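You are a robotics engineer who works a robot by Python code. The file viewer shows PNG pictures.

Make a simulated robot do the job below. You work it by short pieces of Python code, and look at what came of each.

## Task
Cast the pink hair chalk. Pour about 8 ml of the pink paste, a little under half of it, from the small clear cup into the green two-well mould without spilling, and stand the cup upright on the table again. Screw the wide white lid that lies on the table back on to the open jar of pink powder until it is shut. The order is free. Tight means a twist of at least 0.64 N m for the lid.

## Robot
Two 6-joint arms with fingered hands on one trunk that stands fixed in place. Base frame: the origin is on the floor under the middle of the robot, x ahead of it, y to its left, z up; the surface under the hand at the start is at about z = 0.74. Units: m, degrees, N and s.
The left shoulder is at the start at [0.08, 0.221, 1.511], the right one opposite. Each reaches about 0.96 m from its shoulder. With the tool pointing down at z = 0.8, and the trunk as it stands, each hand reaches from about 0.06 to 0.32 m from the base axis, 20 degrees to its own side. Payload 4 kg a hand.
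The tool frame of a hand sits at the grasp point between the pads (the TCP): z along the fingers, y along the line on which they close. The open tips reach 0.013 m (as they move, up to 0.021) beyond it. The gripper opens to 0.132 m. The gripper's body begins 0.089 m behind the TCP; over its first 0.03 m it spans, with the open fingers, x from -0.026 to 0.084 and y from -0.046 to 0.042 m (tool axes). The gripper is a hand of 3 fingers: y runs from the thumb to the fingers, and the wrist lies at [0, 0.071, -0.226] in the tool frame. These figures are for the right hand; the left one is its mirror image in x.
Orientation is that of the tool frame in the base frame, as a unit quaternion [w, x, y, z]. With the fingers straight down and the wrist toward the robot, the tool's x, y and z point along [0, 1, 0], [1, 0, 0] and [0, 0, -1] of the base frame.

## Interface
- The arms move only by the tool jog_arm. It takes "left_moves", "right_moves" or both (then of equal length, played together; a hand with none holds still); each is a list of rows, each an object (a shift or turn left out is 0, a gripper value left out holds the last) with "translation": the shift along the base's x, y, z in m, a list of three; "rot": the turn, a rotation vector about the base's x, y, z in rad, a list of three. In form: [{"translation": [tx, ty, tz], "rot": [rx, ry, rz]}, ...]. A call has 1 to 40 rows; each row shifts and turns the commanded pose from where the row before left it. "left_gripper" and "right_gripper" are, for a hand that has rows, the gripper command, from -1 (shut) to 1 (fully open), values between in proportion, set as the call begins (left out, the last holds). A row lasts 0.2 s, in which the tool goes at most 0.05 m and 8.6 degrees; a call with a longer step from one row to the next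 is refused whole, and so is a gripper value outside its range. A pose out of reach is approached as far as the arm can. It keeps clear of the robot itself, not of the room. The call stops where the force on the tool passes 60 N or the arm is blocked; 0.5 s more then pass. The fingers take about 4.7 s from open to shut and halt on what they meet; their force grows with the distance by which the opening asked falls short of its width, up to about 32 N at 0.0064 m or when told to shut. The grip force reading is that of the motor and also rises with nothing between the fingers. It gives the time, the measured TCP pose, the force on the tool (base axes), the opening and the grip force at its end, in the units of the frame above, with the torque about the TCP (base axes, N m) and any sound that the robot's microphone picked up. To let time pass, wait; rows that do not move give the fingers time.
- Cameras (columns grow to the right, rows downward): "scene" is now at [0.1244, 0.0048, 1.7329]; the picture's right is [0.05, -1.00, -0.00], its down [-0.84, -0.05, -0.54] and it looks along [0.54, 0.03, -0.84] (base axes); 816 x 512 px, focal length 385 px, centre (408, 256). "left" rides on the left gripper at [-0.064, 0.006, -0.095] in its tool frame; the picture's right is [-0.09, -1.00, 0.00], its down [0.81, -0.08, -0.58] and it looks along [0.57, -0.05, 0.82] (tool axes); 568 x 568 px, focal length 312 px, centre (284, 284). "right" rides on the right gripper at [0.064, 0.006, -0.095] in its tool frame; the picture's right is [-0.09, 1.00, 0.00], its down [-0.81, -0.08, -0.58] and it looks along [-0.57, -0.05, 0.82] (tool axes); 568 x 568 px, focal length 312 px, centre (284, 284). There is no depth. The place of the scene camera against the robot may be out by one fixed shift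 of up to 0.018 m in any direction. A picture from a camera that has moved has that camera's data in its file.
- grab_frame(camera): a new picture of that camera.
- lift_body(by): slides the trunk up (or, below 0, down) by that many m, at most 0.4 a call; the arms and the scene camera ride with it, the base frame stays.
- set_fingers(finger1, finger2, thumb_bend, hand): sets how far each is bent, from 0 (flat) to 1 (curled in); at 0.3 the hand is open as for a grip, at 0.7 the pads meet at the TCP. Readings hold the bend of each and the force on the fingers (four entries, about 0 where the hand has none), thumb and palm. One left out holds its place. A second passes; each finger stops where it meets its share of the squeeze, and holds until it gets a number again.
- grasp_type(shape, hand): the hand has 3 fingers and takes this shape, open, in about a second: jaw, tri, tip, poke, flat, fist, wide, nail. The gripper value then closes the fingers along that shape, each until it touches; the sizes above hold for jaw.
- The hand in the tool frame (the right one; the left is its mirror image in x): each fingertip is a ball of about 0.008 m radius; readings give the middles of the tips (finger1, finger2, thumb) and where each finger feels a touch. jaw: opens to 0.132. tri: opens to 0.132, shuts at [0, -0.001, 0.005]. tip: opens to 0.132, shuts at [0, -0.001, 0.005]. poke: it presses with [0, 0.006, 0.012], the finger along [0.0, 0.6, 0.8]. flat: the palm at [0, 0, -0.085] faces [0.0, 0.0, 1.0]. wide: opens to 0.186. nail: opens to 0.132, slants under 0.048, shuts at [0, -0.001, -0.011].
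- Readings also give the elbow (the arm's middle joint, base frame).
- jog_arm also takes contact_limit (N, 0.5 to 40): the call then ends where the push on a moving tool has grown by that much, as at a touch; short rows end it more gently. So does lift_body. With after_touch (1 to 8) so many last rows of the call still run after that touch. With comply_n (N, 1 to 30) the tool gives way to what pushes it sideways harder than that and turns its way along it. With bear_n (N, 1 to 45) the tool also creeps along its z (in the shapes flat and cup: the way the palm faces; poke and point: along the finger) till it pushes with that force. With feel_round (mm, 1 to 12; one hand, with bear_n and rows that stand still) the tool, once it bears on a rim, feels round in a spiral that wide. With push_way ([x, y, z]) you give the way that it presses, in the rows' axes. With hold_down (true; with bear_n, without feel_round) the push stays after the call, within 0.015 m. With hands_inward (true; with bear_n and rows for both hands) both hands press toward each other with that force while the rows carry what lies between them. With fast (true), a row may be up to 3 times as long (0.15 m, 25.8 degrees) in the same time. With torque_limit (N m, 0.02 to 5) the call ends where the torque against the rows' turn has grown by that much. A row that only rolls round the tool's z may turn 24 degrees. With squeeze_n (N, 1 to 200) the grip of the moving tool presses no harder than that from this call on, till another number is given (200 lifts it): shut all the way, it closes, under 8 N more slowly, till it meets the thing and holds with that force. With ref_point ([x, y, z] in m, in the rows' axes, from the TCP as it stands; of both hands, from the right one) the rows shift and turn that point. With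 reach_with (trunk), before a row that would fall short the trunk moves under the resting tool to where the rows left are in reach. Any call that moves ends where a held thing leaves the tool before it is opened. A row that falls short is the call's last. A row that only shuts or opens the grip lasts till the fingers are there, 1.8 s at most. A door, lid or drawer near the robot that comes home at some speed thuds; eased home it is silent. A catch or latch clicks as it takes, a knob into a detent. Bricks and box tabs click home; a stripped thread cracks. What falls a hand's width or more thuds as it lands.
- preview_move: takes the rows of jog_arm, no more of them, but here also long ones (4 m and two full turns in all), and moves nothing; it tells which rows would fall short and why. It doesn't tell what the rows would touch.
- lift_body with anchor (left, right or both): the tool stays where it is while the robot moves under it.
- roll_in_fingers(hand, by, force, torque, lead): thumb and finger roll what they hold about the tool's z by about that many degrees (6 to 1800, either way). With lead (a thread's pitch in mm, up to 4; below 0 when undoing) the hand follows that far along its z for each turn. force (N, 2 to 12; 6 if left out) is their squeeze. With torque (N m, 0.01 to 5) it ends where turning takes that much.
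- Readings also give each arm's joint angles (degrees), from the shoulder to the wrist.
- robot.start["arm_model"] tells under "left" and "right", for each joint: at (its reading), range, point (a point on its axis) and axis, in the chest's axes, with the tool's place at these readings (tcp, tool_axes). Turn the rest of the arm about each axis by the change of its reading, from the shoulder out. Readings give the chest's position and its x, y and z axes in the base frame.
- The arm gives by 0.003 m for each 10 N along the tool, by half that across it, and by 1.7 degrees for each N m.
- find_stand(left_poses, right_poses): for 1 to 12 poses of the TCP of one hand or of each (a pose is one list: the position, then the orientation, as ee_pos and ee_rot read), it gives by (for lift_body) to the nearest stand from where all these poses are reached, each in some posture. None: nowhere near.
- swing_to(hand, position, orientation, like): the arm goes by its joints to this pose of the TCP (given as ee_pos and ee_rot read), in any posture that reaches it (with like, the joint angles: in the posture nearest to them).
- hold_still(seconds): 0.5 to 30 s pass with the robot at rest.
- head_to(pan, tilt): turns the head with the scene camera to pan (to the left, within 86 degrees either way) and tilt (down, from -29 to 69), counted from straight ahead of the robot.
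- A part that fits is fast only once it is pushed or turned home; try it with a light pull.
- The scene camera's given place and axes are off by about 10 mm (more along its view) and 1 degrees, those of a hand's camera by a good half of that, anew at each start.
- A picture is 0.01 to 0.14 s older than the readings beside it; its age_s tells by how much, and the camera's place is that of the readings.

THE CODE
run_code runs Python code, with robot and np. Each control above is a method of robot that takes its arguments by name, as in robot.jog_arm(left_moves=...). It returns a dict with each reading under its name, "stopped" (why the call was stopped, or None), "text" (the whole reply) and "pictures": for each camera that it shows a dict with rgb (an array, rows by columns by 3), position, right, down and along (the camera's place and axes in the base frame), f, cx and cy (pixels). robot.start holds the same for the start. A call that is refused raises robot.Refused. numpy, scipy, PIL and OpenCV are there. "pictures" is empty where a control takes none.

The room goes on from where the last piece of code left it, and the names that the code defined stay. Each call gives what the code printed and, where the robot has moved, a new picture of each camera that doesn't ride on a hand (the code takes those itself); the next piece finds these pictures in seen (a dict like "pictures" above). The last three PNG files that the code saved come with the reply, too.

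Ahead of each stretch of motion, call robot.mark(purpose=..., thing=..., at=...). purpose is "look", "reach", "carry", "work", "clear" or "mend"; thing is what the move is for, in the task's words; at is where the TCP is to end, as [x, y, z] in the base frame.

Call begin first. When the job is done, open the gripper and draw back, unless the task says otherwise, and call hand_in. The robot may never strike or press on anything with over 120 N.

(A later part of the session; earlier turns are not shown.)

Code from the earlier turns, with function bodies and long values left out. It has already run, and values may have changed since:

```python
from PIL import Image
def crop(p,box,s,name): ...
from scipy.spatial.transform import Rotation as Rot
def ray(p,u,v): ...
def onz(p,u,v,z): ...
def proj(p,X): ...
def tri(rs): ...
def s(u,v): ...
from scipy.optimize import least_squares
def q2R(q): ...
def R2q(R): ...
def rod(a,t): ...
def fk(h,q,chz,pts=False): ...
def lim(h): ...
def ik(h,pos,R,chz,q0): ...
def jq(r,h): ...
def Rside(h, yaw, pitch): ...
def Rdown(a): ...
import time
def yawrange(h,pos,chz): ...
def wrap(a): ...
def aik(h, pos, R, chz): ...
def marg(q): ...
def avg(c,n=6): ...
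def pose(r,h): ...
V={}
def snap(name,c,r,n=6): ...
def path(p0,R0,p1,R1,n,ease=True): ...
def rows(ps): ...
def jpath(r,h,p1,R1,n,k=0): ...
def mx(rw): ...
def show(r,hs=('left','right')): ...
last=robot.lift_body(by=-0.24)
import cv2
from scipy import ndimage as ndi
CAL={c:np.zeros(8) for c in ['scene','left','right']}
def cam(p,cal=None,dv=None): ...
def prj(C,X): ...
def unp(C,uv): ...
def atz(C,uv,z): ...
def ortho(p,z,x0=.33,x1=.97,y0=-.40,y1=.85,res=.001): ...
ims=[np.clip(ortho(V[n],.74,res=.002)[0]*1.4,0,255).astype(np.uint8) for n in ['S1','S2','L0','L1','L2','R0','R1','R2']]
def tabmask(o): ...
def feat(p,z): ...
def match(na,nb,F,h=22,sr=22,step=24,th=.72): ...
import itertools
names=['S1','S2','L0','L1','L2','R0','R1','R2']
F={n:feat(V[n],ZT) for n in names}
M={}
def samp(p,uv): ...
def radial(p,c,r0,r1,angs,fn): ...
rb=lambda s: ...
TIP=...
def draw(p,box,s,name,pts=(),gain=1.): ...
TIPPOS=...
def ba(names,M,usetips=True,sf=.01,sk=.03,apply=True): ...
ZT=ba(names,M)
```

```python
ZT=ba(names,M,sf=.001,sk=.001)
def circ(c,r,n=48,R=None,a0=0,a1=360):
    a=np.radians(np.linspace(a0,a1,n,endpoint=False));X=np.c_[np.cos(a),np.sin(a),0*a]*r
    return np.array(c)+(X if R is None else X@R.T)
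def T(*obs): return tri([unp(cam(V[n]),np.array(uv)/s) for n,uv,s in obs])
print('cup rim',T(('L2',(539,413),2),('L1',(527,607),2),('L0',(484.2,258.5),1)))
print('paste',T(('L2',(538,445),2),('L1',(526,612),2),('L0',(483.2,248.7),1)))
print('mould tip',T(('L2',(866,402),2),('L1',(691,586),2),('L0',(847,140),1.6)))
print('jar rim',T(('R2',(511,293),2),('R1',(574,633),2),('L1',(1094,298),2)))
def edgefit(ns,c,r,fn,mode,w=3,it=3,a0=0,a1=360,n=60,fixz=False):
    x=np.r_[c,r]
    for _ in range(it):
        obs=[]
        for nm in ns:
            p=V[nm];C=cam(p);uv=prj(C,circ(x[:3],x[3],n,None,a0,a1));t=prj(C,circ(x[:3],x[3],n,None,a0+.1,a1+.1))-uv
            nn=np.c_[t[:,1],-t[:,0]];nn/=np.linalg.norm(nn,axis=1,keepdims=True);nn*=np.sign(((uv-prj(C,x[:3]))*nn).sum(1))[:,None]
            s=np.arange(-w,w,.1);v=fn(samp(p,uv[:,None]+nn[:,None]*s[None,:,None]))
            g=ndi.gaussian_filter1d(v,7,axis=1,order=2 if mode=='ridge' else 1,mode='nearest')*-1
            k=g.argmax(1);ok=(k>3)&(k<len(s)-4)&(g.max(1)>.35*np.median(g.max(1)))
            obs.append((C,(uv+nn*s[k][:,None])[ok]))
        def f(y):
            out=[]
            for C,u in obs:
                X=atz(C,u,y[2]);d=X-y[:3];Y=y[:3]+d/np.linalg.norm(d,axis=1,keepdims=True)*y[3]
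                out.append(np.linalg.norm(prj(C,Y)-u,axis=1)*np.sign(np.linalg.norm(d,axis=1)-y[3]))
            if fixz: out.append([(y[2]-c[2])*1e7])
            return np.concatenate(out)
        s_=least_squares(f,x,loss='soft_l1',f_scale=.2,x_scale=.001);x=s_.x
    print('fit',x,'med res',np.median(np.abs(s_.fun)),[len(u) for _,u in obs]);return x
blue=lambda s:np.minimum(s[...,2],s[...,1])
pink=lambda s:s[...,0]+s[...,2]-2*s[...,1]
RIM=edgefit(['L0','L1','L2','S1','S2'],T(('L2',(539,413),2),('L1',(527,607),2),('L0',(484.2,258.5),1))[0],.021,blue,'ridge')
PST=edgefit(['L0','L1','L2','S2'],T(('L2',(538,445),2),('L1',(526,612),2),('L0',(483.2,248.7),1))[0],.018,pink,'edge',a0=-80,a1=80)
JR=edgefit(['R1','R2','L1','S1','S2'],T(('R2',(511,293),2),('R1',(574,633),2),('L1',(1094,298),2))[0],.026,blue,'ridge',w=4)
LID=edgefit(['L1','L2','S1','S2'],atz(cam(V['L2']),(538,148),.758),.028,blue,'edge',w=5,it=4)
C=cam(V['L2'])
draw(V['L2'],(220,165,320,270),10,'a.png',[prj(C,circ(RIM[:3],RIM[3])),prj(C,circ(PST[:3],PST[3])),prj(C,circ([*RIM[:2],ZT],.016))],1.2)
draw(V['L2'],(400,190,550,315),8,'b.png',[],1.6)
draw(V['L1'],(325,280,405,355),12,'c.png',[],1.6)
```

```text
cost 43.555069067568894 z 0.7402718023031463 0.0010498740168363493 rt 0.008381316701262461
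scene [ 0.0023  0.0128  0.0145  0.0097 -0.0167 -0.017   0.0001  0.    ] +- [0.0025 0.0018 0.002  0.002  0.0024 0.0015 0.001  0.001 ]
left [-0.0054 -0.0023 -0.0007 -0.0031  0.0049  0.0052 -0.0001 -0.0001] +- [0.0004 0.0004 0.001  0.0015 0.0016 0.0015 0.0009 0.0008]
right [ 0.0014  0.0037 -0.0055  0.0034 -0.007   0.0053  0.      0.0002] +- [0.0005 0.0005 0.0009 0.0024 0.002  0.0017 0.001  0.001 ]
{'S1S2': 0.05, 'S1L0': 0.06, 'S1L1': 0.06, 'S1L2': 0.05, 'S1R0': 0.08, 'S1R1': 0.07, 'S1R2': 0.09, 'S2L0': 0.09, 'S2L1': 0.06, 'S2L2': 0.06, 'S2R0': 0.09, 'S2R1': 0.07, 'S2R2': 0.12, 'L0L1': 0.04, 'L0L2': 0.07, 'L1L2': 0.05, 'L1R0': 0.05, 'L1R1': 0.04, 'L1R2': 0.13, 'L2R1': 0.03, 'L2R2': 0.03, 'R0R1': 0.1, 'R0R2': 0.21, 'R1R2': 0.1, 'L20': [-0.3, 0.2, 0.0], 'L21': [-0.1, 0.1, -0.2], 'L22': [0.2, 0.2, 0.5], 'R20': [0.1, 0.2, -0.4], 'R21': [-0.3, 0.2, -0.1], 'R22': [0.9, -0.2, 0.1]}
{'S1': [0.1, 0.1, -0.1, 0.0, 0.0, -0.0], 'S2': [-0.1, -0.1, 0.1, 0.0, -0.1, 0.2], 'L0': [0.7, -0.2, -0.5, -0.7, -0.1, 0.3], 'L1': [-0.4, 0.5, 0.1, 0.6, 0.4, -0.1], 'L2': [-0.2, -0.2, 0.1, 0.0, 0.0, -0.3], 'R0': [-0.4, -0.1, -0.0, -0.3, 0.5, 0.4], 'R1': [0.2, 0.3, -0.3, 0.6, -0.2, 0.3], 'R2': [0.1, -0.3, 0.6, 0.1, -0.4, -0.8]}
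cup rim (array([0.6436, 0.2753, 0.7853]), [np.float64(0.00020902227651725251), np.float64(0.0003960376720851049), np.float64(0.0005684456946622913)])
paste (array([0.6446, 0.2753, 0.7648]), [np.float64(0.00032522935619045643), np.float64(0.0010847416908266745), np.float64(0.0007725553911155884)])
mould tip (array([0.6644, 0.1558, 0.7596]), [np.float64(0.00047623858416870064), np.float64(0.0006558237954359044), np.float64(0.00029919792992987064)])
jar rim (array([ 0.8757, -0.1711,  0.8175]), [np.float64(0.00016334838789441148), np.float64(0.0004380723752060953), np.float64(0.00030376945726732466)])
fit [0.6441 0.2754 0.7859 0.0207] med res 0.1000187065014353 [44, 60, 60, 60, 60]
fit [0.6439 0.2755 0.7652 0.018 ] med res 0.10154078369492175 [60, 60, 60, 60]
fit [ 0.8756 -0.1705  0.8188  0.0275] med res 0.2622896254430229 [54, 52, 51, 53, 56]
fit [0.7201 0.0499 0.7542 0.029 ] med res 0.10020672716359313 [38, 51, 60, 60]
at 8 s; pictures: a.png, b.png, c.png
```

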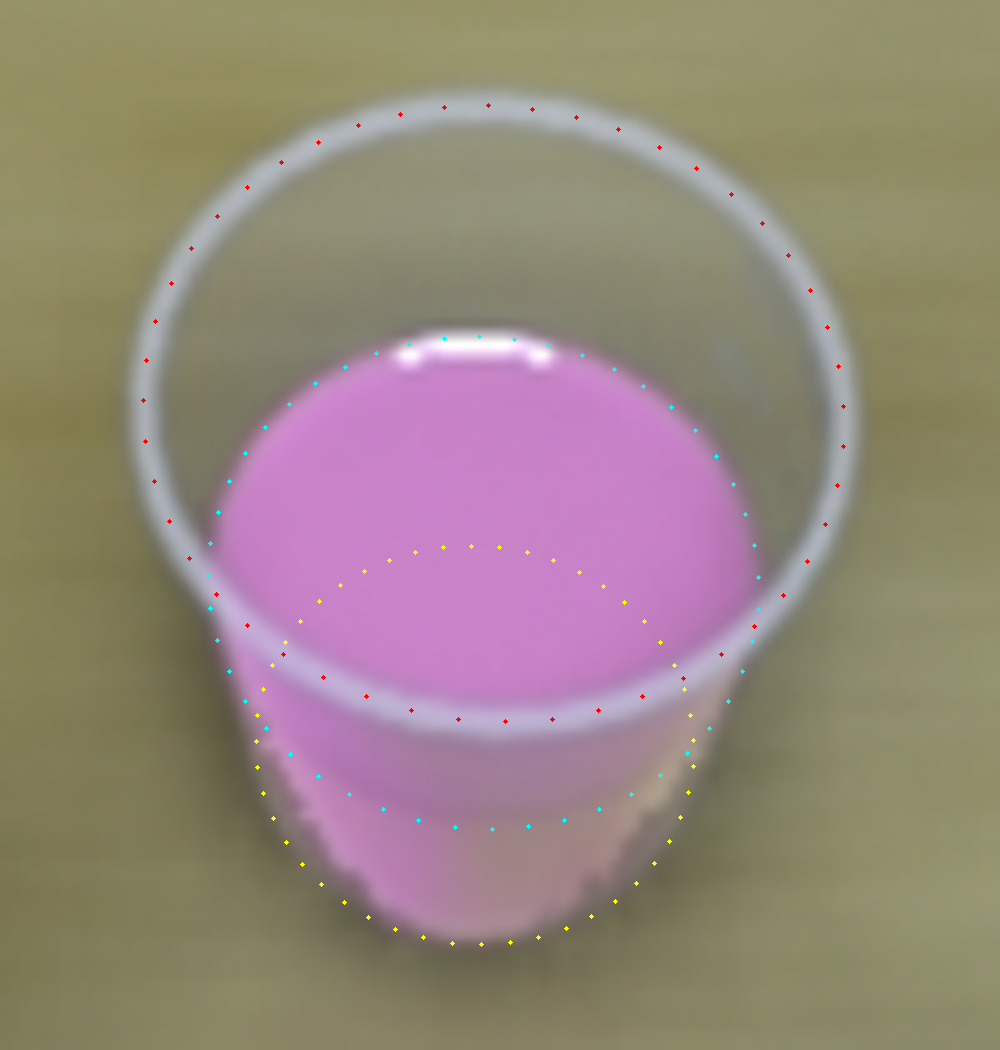

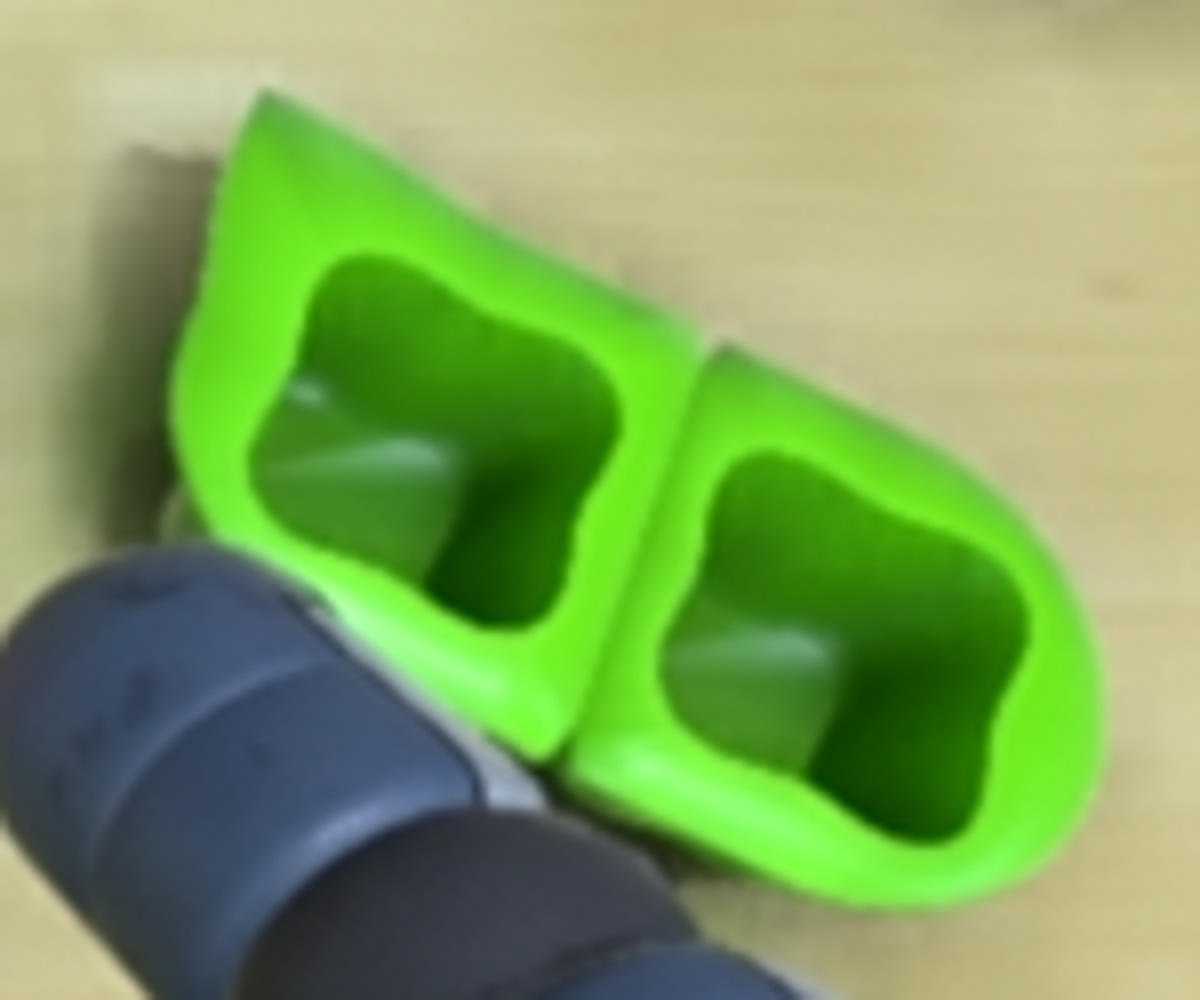

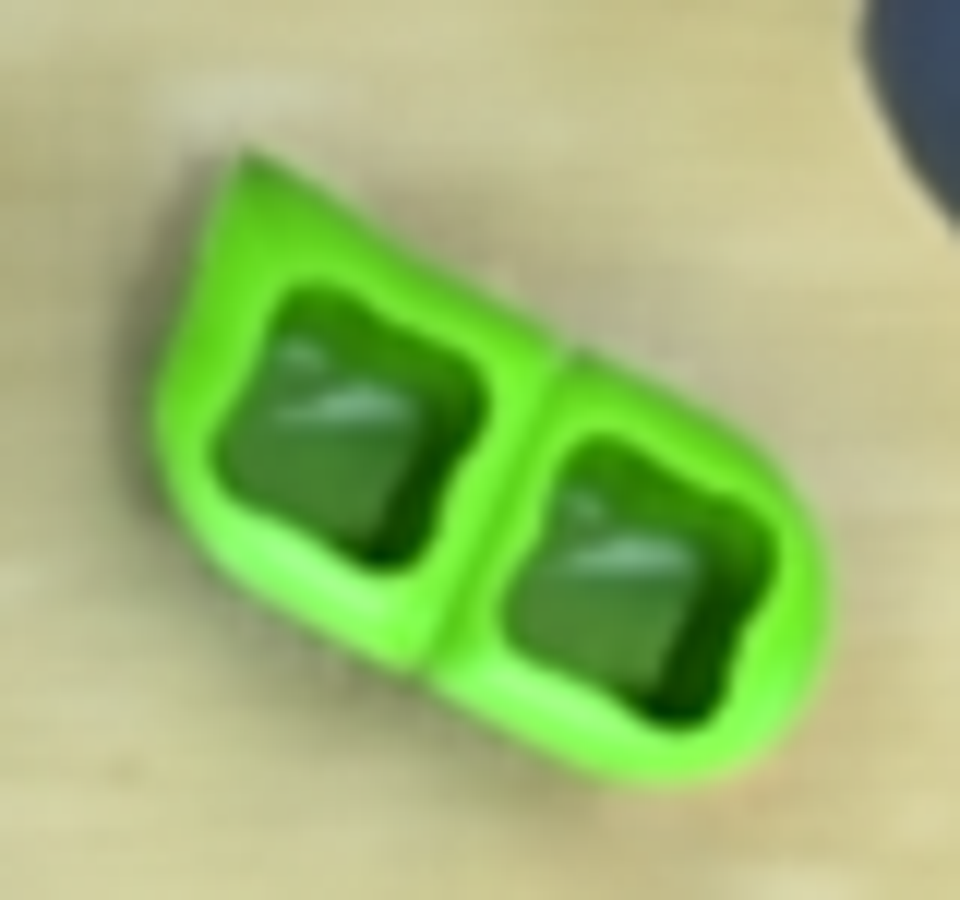

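```python
def b2(u,v): return (400+u/8,190+v/8)
def c1(u,v): return (325+u/12,280+v/12)
def wellmask(p,seed,box,s=6):
    im=cv2.resize(p['fl'][box[1]:box[3],box[0]:box[2]].astype(np.float32),None,fx=s,fy=s,interpolation=cv2.INTER_CUBIC)
    lab,_=ndi.label(im[...,1]<118);m=ndi.binary_fill_holes(lab==lab[int((seed[1]-box[1])*s),int((seed[0]-box[0])*s)])
    c=max(cv2.findContours(m.astype(np.uint8),cv2.RETR_EXTERNAL,cv2.CHAIN_APPROX_NONE)[0],key=len)[:,0]
    return (c+.5)/s+np.array(box[:2])
WELL=[]
for s2,s1 in [(b2(500,520),c1(400,520)),(b2(900,720),c1(700,660))]:
    ca=wellmask(V['L2'],s2,(400,190,550,315));cb=wellmask(V['L1'],s1,(325,280,405,355))
    def cen(C,c,z):
        X=atz(C,c,z)[:,:2];m=cv2.moments((X*1000).astype(np.float32));return np.array([m['m10'],m['m01']])/m['m00']/1000,m['m00']
    for z in [.758,.761,.764,.767]: print(z,cen(cam(V['L2']),ca,z),cen(cam(V['L1']),cb,z))
    WELL.append(ca)
print('bottom corner',T(('L2',b2(455,447),1),('L1',c1(415,400),1)),T(('L2',b2(838,640),1),('L1',c1(700,548),1)))
def cupvol(th,head=0.,rb=.0157,rt=.0198,H=.0435):
    zs=(np.arange(400)+.5)/400*H;r=rb+(rt-rb)*zs/H;t=np.radians(th)
    x0=rt-((H-zs)*np.cos(t)+head)/np.sin(t);u=np.clip(x0/r,-1,1)
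    return (r*r*(np.arccos(u)-u*np.sqrt(1-u*u))).sum()*H/400*1e6
print([(t,round(cupvol(t),1)) for t in range(40,76,2)])
print(T(('L1',(425,912),2),('S2',(262,286),1)),T(('L1',(907,1092),2),('S2',(374,337),1)))
crop(V['S2'],(230,190,570,370),4,'a.png')
o,_=ortho(V['L0'],ZT,.63,.95,.39,.66,.0003);Image.fromarray(np.clip(o[::-1,::-1]*1.2,0,255).astype(np.uint8)).save('b.png')
```

```text
0.758 (array([0.6307, 0.1455]), 812.3139827603009) (array([0.6304, 0.1462]), 794.7863274482079)
0.761 (array([0.6294, 0.1477]), 786.9135729908012) (array([0.6298, 0.1471]), 783.7195956562646)
0.764 (array([0.628 , 0.1499]), 761.9166831690818) (array([0.6292, 0.1481]), 772.7304020663723)
0.767 (array([0.6266, 0.152 ]), 737.3231230643578) (array([0.6286, 0.149 ]), 761.8187362528406)
0.758 (array([0.6113, 0.1125]), 819.1238429867662) (array([0.611 , 0.1133]), 776.7438787603751)
0.761 (array([0.6103, 0.1152]), 793.5103674549609) (array([0.6105, 0.1145]), 765.9282891815528)
0.764 (array([0.6092, 0.1179]), 768.3038175264373) (array([0.6101, 0.1157]), 755.1886733707506)
0.767 (array([0.6081, 0.1206]), 743.5042305875104) (array([0.6096, 0.1169]), 744.5246931442525)
bottom corner (array([0.6367, 0.1332, 0.7434]), [np.float64(5.873935312760317e-05), np.float64(5.8739353127589013e-05)]) (array([0.6176, 0.0991, 0.7424]), [np.float64(9.312771815255833e-05), np.float64(9.31277181523673e-05)])
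[(40, np.float64(25.0)), (42, np.float64(23.8)), (44, np.float64(22.6)), (46, np.float64(21.3)), (48, np.float64(19.9)), (50, np.float64(18.5)), (52, np.float64(17.0)), (54, np.float64(15.4)), (56, np.float64(13.9)), (58, np.float64(12.4)), (60, np.float64(11.0)), (62, np.float64(9.7)), (64, np.float64(8.4)), (66, np.float64(7.2)), (68, np.float64(6.1)), (70, np.float64(5.0)), (72, np.float64(4.0)), (74, np.float64(3.1))]
(array([0.47  , 0.3324, 0.7923]), [np.float64(0.0034810865934506575), np.float64(0.0034810865934506332)]) (array([0.3743, 0.0857, 0.8113]), [np.float64(0.0018229078191542248), np.float64(0.0018229078191542552)])
at 8 s; pictures: a.png, b.png
```

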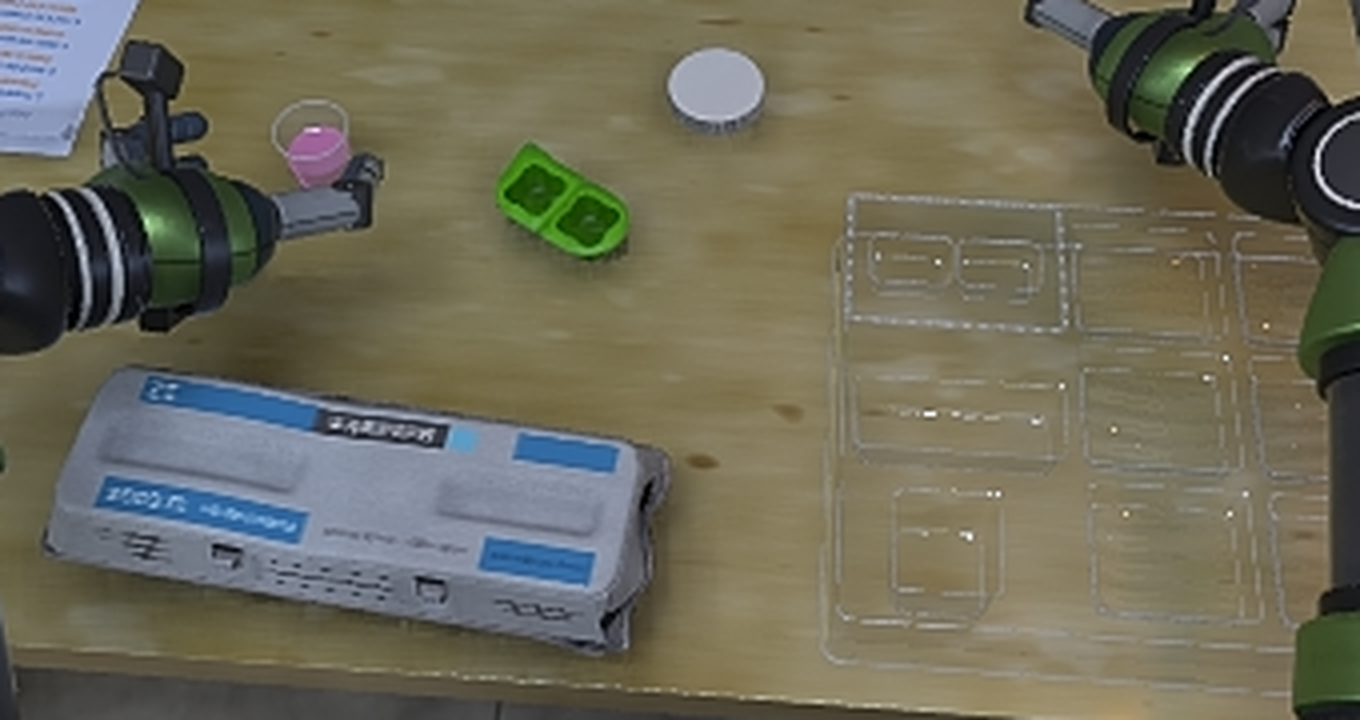

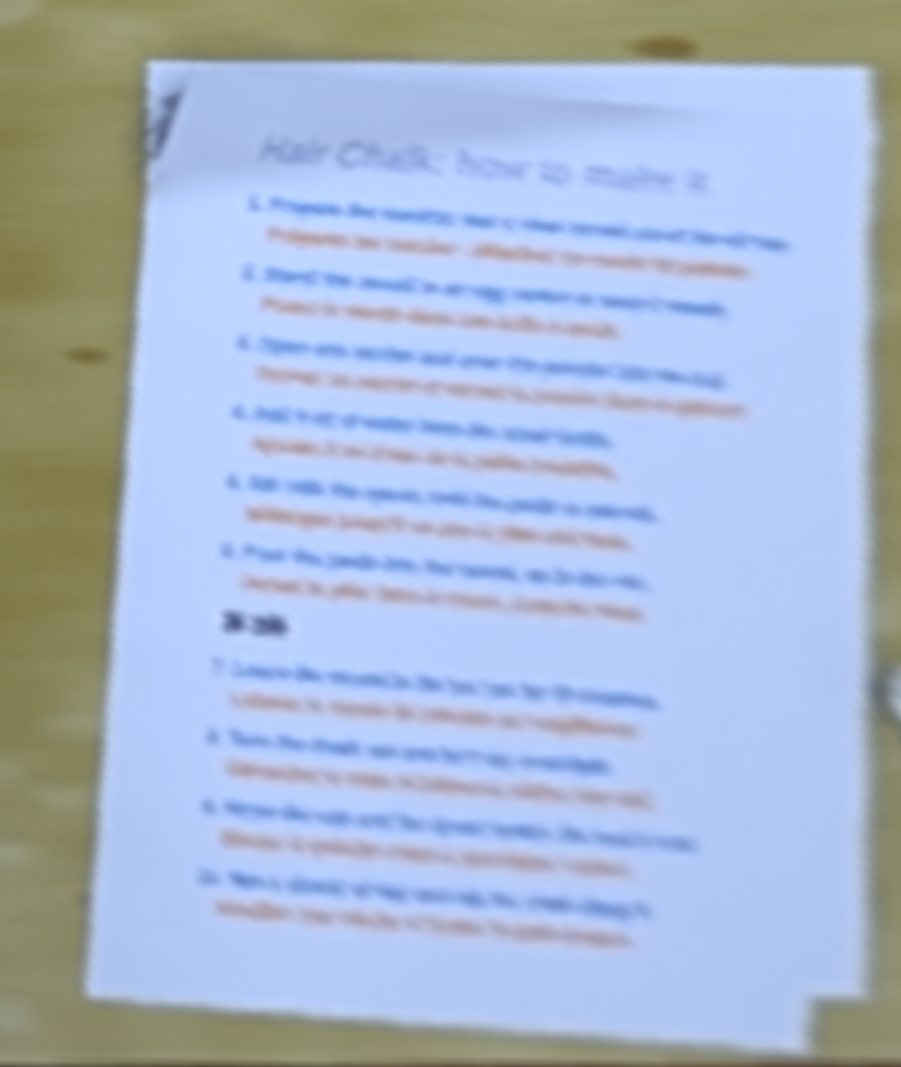

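```python
def go(h,p1,R1,n,**kw):
    global last
    rw=rows(path(*pose(last,h),p1,R1,n))
    last=robot.jog_arm(**{h+'_moves':rw},**kw);show(last,[h]);return last
def still(n): return [{'translation':[0,0,0],'rot':[0,0,0]} for _ in range(n)]
RG=Rside('left',-5,35)
PG=np.array([.644,.2754,.7672])-.005*RG[:,2]
robot.mark(purpose='reach',thing='small clear cup',at=PG.tolist())
go('left',PG,RG,8,left_gripper=-0.1)
p=snap('L3','left',last);C=cam(p)
draw(p,(0,0,568,568),2,'l.png',[prj(C,circ(RIM[:3],RIM[3])),prj(C,circ(PST[:3],PST[3])),prj(C,circ([*RIM[:2],ZT],.016)),prj(C,p['tp']+p['tips']@p['tR'].T)],1.1)
edgefit(['L2','L3'],RIM[:3],RIM[3],blue,'ridge',w=6);
```

```text
t 11.3 stopped None chest [0.0027, -0.0007, 1.2708] {}
left ee_pos=[0.6386, 0.2767, 0.7703] ee_rot=[0.461, 0.04, 0.886, -0.02] ft_force=[-0.2, 0.2, 0.2] torque=[0.0, 0.0, -0.03] grip_width=0.0589 grasp_force=0.1 bend=[0.52, 0.52, 0.52] finger forces=[0.0, 0.0, 0.1, 0.0, 0.1, 0.0] fingertips=[[-0.0119, 0.0373, 0.0042], [0.0115, 0.0369, 0.0058], [-0.0004, -0.0381, 0.0043]] joint angles=[20.6, 3.5, 0.0, 93.2, 61.1, -76.5, 38.7]
fit [0.6443 0.2752 0.7864 0.0209] med res 0.39988003153934026 [60, 60]
at 11 s; pictures: scene, l.png
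```

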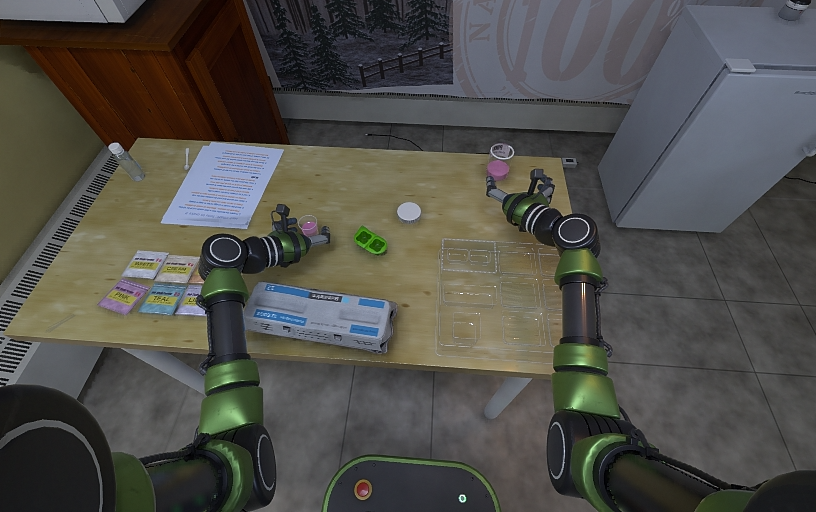

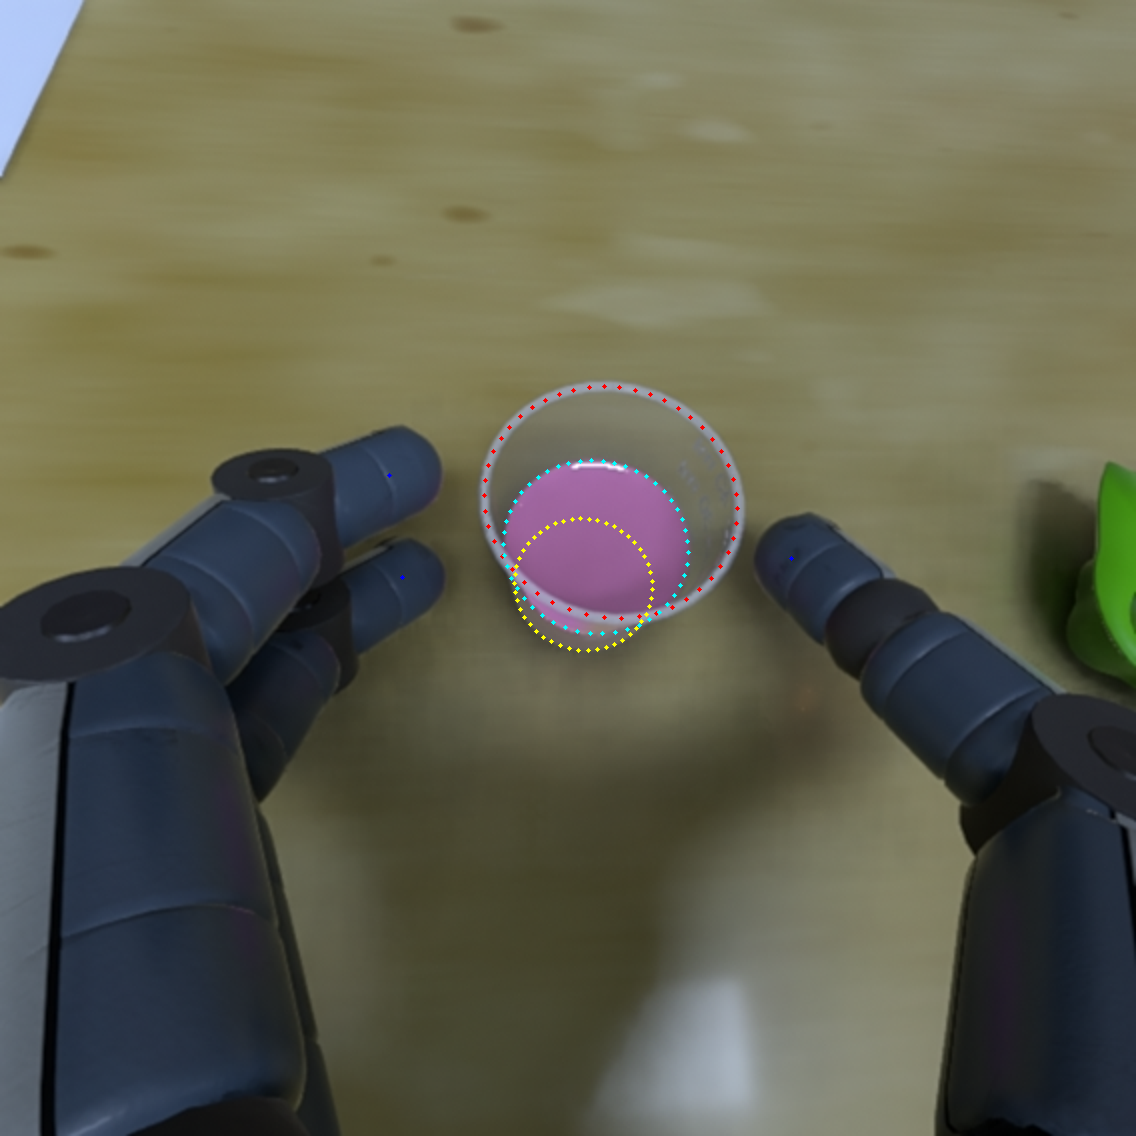

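```python
p=snap('L3','left',last,n=16)
draw(p,(230,180,385,335),7,'a.png',[],1.4)
last=robot.jog_arm(left_moves=[{'translation':[.0012,-.0008,0],'rot':[0,0,0]}]+still(7),left_gripper=-1,squeeze_n=6)
show(last,['left'])
p=snap('L4','left',last);C=cam(p)
draw(p,(150,150,450,380),4,'l.png',[prj(C,circ(RIM[:3],RIM[3])),prj(C,circ(PST[:3],PST[3])),prj(C,circ([*RIM[:2],ZT],.016)),prj(C,p['tp']+p['tips']@p['tR'].T)],1.2)
```

```text
t 13.1 stopped None chest [0.0027, -0.0007, 1.2708] {}
left ee_pos=[0.6394, 0.2744, 0.7699] ee_rot=[0.461, 0.04, 0.886, -0.02] ft_force=[0.0, 0.1, 0.1] torque=[-0.02, 0.02, 0.01] grip_width=0.0318 grasp_force=6.1 bend=[0.6, 0.61, 0.6] finger forces=[2.8, 2.4, 0.0, 0.1, 5.4, 0.1] fingertips=[[-0.0127, 0.0241, 0.0049], [0.0113, 0.0237, 0.005], [0.0002, -0.0246, 0.0041]] joint angles=[20.4, 3.6, 0.0, 93.0, 61.0, -76.2, 38.7]
at 13 s; pictures: scene, a.png, l.png
```

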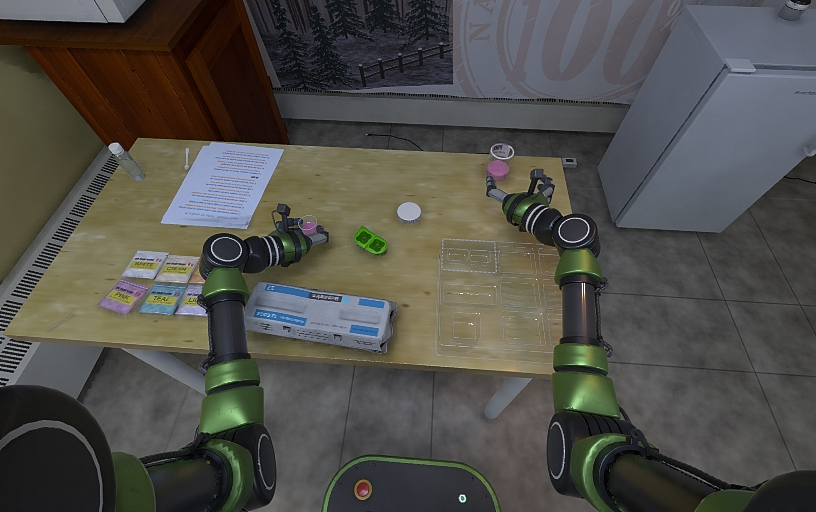

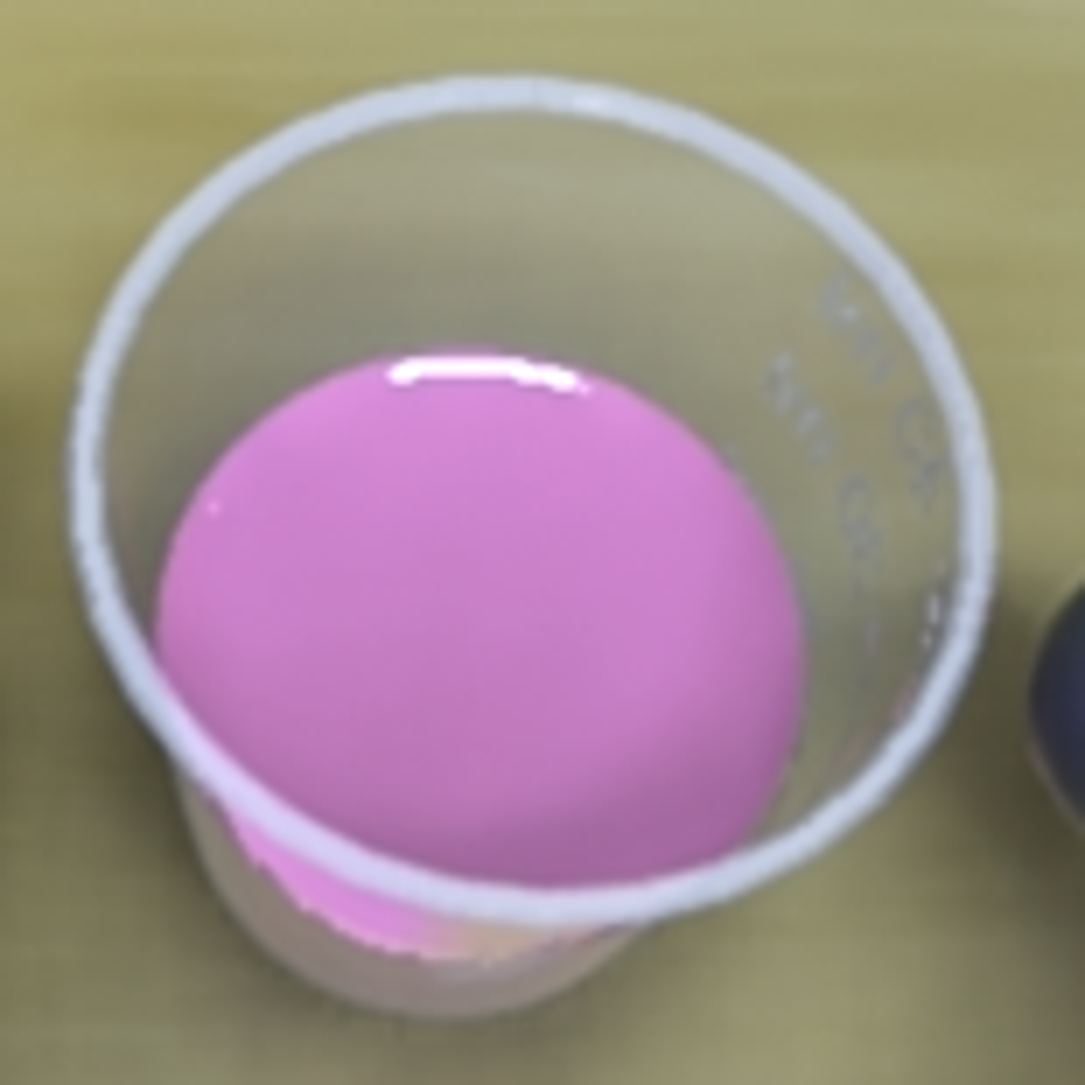

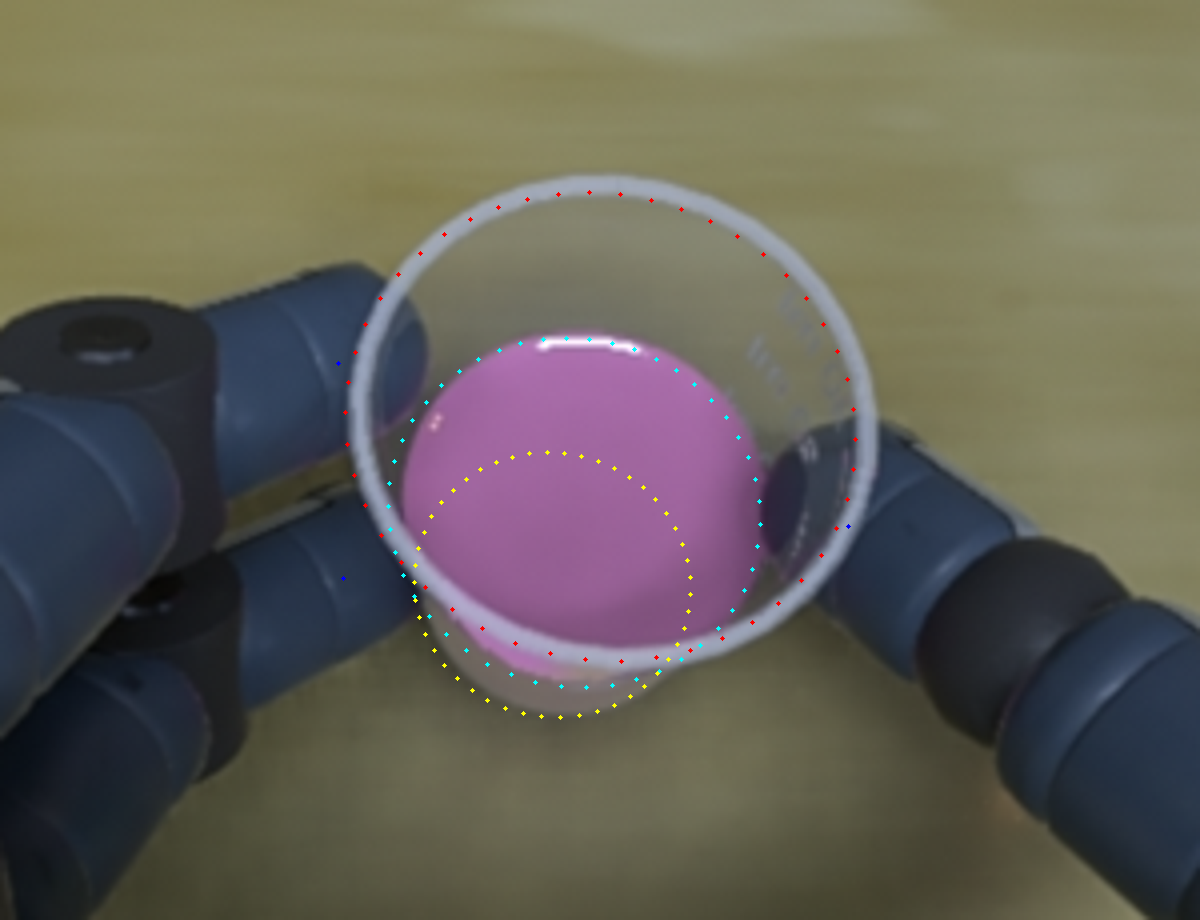

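```python
for n in ['L2','L3','L4']:
    a=edgefit([n],RIM[:3],RIM[3],blue,'ridge',w=6,fixz=True)
    b=edgefit([n],PST[:3],PST[3],pink,'edge',w=6,a0=-110,a1=80,fixz=True)
    if n=='L3': a3=a
RIM4,PST4=a,b
p=V['L3'];C=cam(p)
hs=np.arange(.048,.018,-.00004);an=np.radians(np.arange(-150,-10,.12));rr=.0207-(.0457-hs)*.105-.0002
X=np.stack([a3[0]+rr[:,None]*np.cos(an),a3[1]+rr[:,None]*np.sin(an),ZT+hs[:,None]+0*an],-1)
u=samp(p,prj(C,X));g=u[...,2]-.8*u[...,1];im=np.clip((g+12)*5,0,255).astype(np.uint8)
im=cv2.cvtColor(im,cv2.COLOR_GRAY2RGB)
for h in range(20,48,2):
    y=int((.048-h/1000)/.00004);cv2.line(im,(0,y),(40,y),(255,0,0),1);cv2.putText(im,str(h),(45,y+5),0,.5,(255,0,0))
Image.fromarray(im).save('a.png')
```

```text
fit [0.6441 0.2754 0.7859 0.0208] med res 0.0901748549800377 [60]
fit [0.6442 0.2755 0.7652 0.0178] med res 0.10952623646194334 [60]
fit [0.6446 0.2751 0.7859 0.0211] med res 0.20745314734442374 [60]
fit [0.6441 0.2753 0.7652 0.018 ] med res 0.013652131230169067 [60]
fit [0.6451 0.2742 0.7859 0.0211] med res 0.2093508876424507 [60]
fit [0.6451 0.2743 0.7652 0.0176] med res 0.19867905867846958 [59]
at 13 s; pictures: a.png
```

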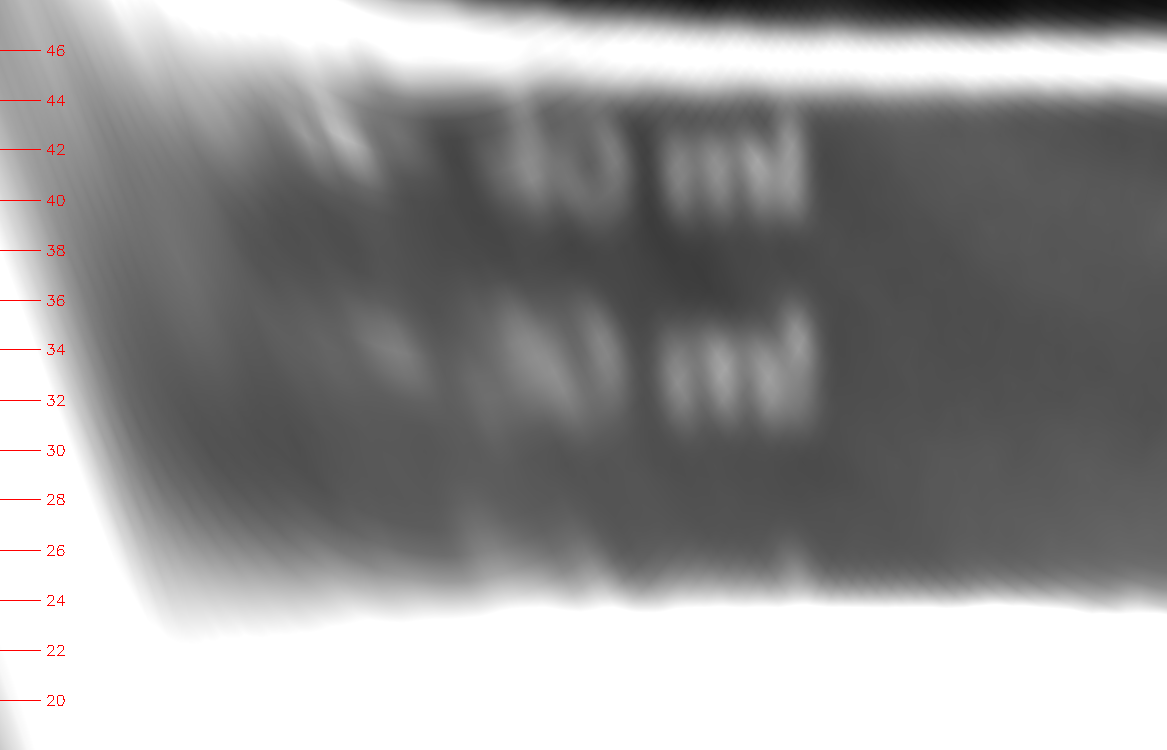

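```python
p0,R0=pose(last,'left');PG0,RG0=p0.copy(),R0.copy()
DIR=np.array([np.cos(np.radians(-5)),np.sin(np.radians(-5)),0]);AX=np.cross([0,0,1],DIR)
rimc=np.array([.6450,.2743,.7862])
RIM_T=R0.T@(rimc-p0);LIP_T=R0.T@(rimc+.0215*DIR-p0);CUPR_T=R0.T@np.c_[DIR,AX,[0,0,1]]
W1=np.array([.630,.147,.760])
def cuppose(lip,th):
    R=rod(AX,np.radians(th))@RG0;return np.array(lip)-R@LIP_T,R
def low(th): t=np.radians(th);return .046*np.cos(t)-.0055*np.sin(t)
def ss(t,a=0,b=1): t=np.clip((t-a)/(b-a),0,1);return t*t*(3-2*t)
lip0=p0+R0@LIP_T;lip1=W1-.003*DIR
ps=[]
for t in np.linspace(0,1,21):
    th=40*ss(t,.35,1);xy=lip0[:2]+(lip1-lip0)[:2]*ss(t,.12,.9)
    zb=(lip0[2]-.046)+.04*ss(t,0,.38)-.014*ss(t,.65,1)
    ps.append(cuppose([*xy,zb+low(th)],th))
print(mx(rows(ps)),ps[-1][0])
full=ps+[cuppose([*lip1[:2],.764+low(th)],th) for th in range(44,77,4)]
pv=robot.preview_move(left_moves=rows(full))['text'];print(pv)
pv=robot.preview_move(left_moves=rows(ps))['text']
if 'every row' in pv:
    robot.mark(purpose='carry',thing='small clear cup',at=ps[-1][0].tolist())
    last=robot.jog_arm(left_moves=rows(ps));show(last,['left'])
TH=40
def cupview(name,box=(150,100,470,420),s=3.5,extra=[]):
    p=snap(name,'left',last,4);C=cam(p);c=p['tp']+p['tR']@RIM_T;Rc=p['tR']@CUPR_T;lip=p['tp']+p['tR']@LIP_T
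    print('lip',lip,'tilt',np.degrees(np.arccos(Rc[2,2])))
    draw(p,box,s,'l.png',[prj(C,circ(c,.021,24,Rc)),prj(C,circ(c-.046*Rc[:,2],.016,24,Rc)),prj(C,atz(cam(V['L2']),WELL[0][::30],.760)),prj(C,np.array([*lip[:2],.76]))]+extra,1.2)
cupview('L5')
```

```text
(np.float64(0.012829025395737563), np.float64(4.606281292671829)) [0.5959 0.1496 0.8028]
every row is in reach
left fingertips at the last pose, as now bent (base frame): [[0.616, 0.173, 0.784], [0.594, 0.174, 0.792], [0.602, 0.126, 0.789]]
t 17.6 stopped None chest [0.0026, -0.0008, 1.2714] {}
left ee_pos=[0.5972, 0.1506, 0.8039] ee_rot=[0.131, 0.043, 0.99, -0.007] ft_force=[0.6, -0.1, -1.0] torque=[-0.01, 0.01, 0.02] grip_width=0.0314 grasp_force=5.9 bend=[0.6, 0.61, 0.6] finger forces=[3.1, 2.3, 0.0, 0.0, 5.5, 0.0] fingertips=[[-0.0116, 0.0247, 0.006], [0.0113, 0.0237, 0.005], [0.0002, -0.0246, 0.0041]] joint angles=[0.7, 15.0, 0.0, 99.0, 42.2, -100.1, 91.8]
lip [0.6284 0.1483 0.799 ] tilt 39.89227520244136
at 18 s; pictures: scene, l.png
```

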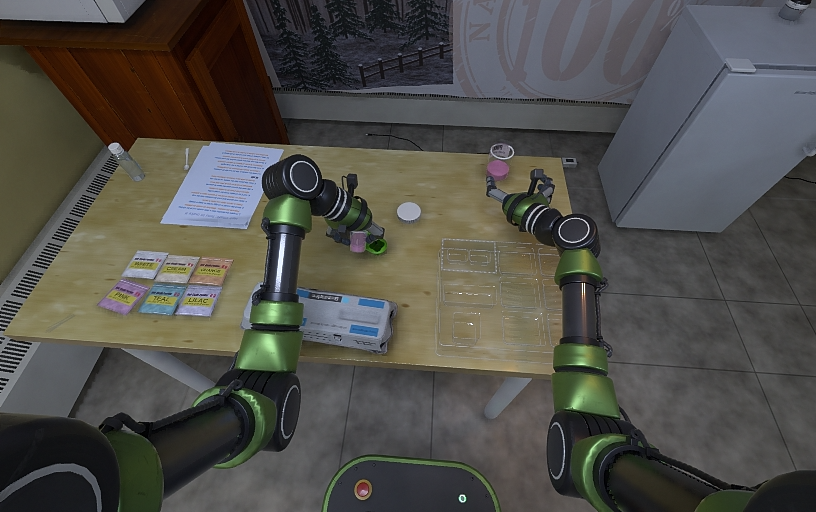

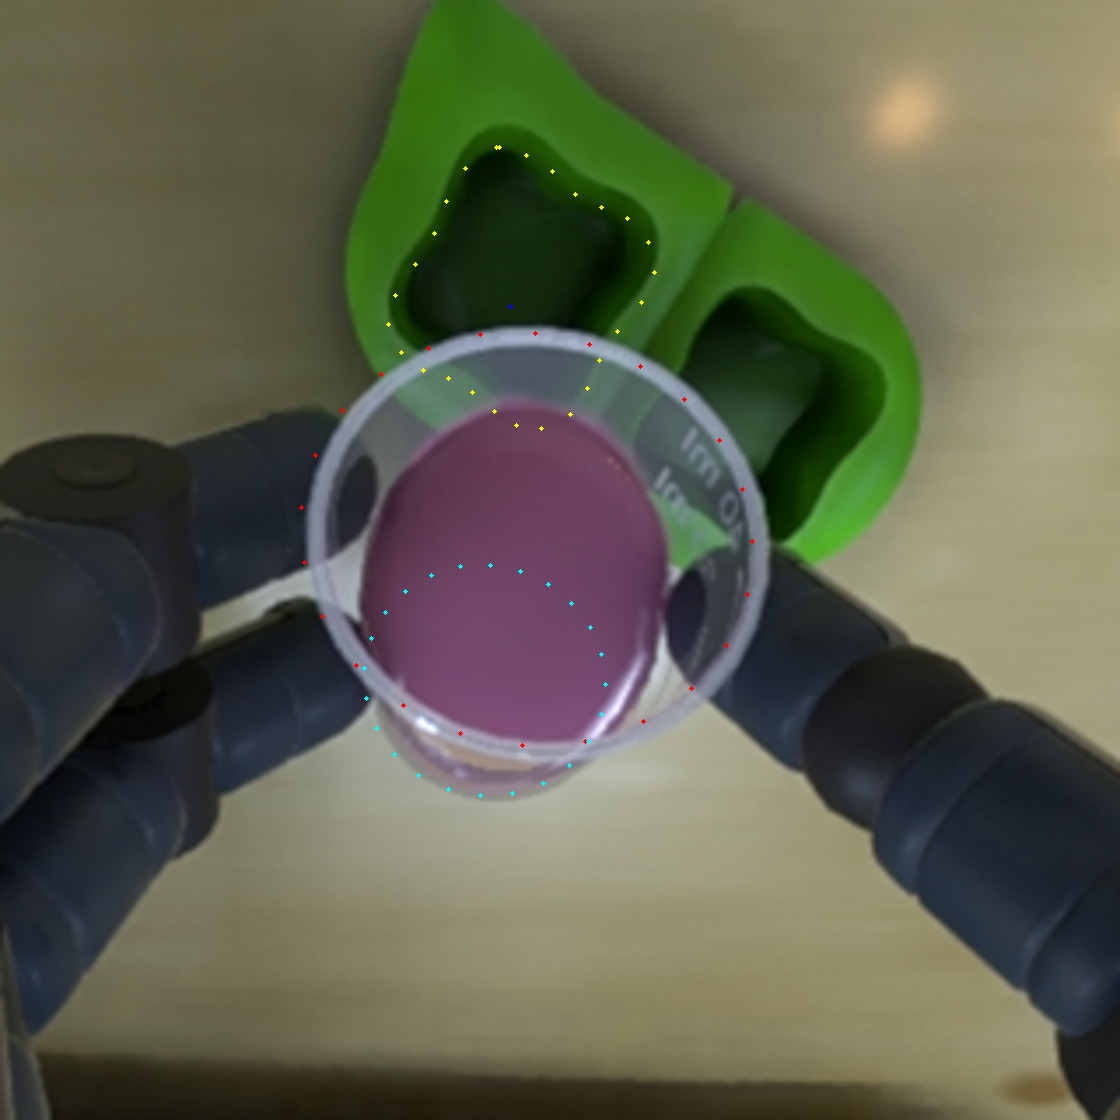

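```python
def tilt(th1,n,extra=0,dx=0.):
    global TH,last,lip1
    ts=np.linspace(0,1,n+1)
    ps=[cuppose([*(lip1+DIR*dx*t)[:2],.764+low(TH+(th1-TH)*t)],TH+(th1-TH)*t) for t in ts]
    robot.mark(purpose='work',thing='pink paste',at=ps[-1][0].tolist())
    last=robot.jog_arm(left_moves=rows(ps)+still(extra));show(last,['left']);TH=th1;lip1=lip1+DIR*dx
tilt(57,17)
fr=[]
for i in range(4):
    r=robot.grab_frame(camera='left');fr.append(r['pictures']['left']['rgb'][150:400,180:430]);print(r.get('t'));time.sleep(.4)
cupview('L6')
Image.fromarray(np.vstack([np.hstack(fr[:2]),np.hstack(fr[2:])])).resize((1000,1000),Image.BICUBIC).save('a.png')
```

```text
t 21.7 stopped None chest [0.003, -0.0008, 1.2714] {}
left ee_pos=[0.6004, 0.1499, 0.8003] ee_rot=[-0.016, 0.044, 0.999, 0.003] ft_force=[-0.6, 0.2, 0.8] torque=[0.01, 0.03, 0.01] grip_width=0.0314 grasp_force=6.1 bend=[0.6, 0.61, 0.6] finger forces=[3.0, 2.3, 0.0, 0.0, 5.4, 0.0] fingertips=[[-0.0116, 0.0247, 0.006], [0.0113, 0.0237, 0.005], [0.0002, -0.0246, 0.0041]] joint angles=[-0.1, 25.4, 0.0, 84.4, 42.4, -109.5, 100.6]
None
None
None
None
lip [0.6288 0.1479 0.7866] tilt 56.820374115890104
at 22 s; pictures: scene, l.png, a.png
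```

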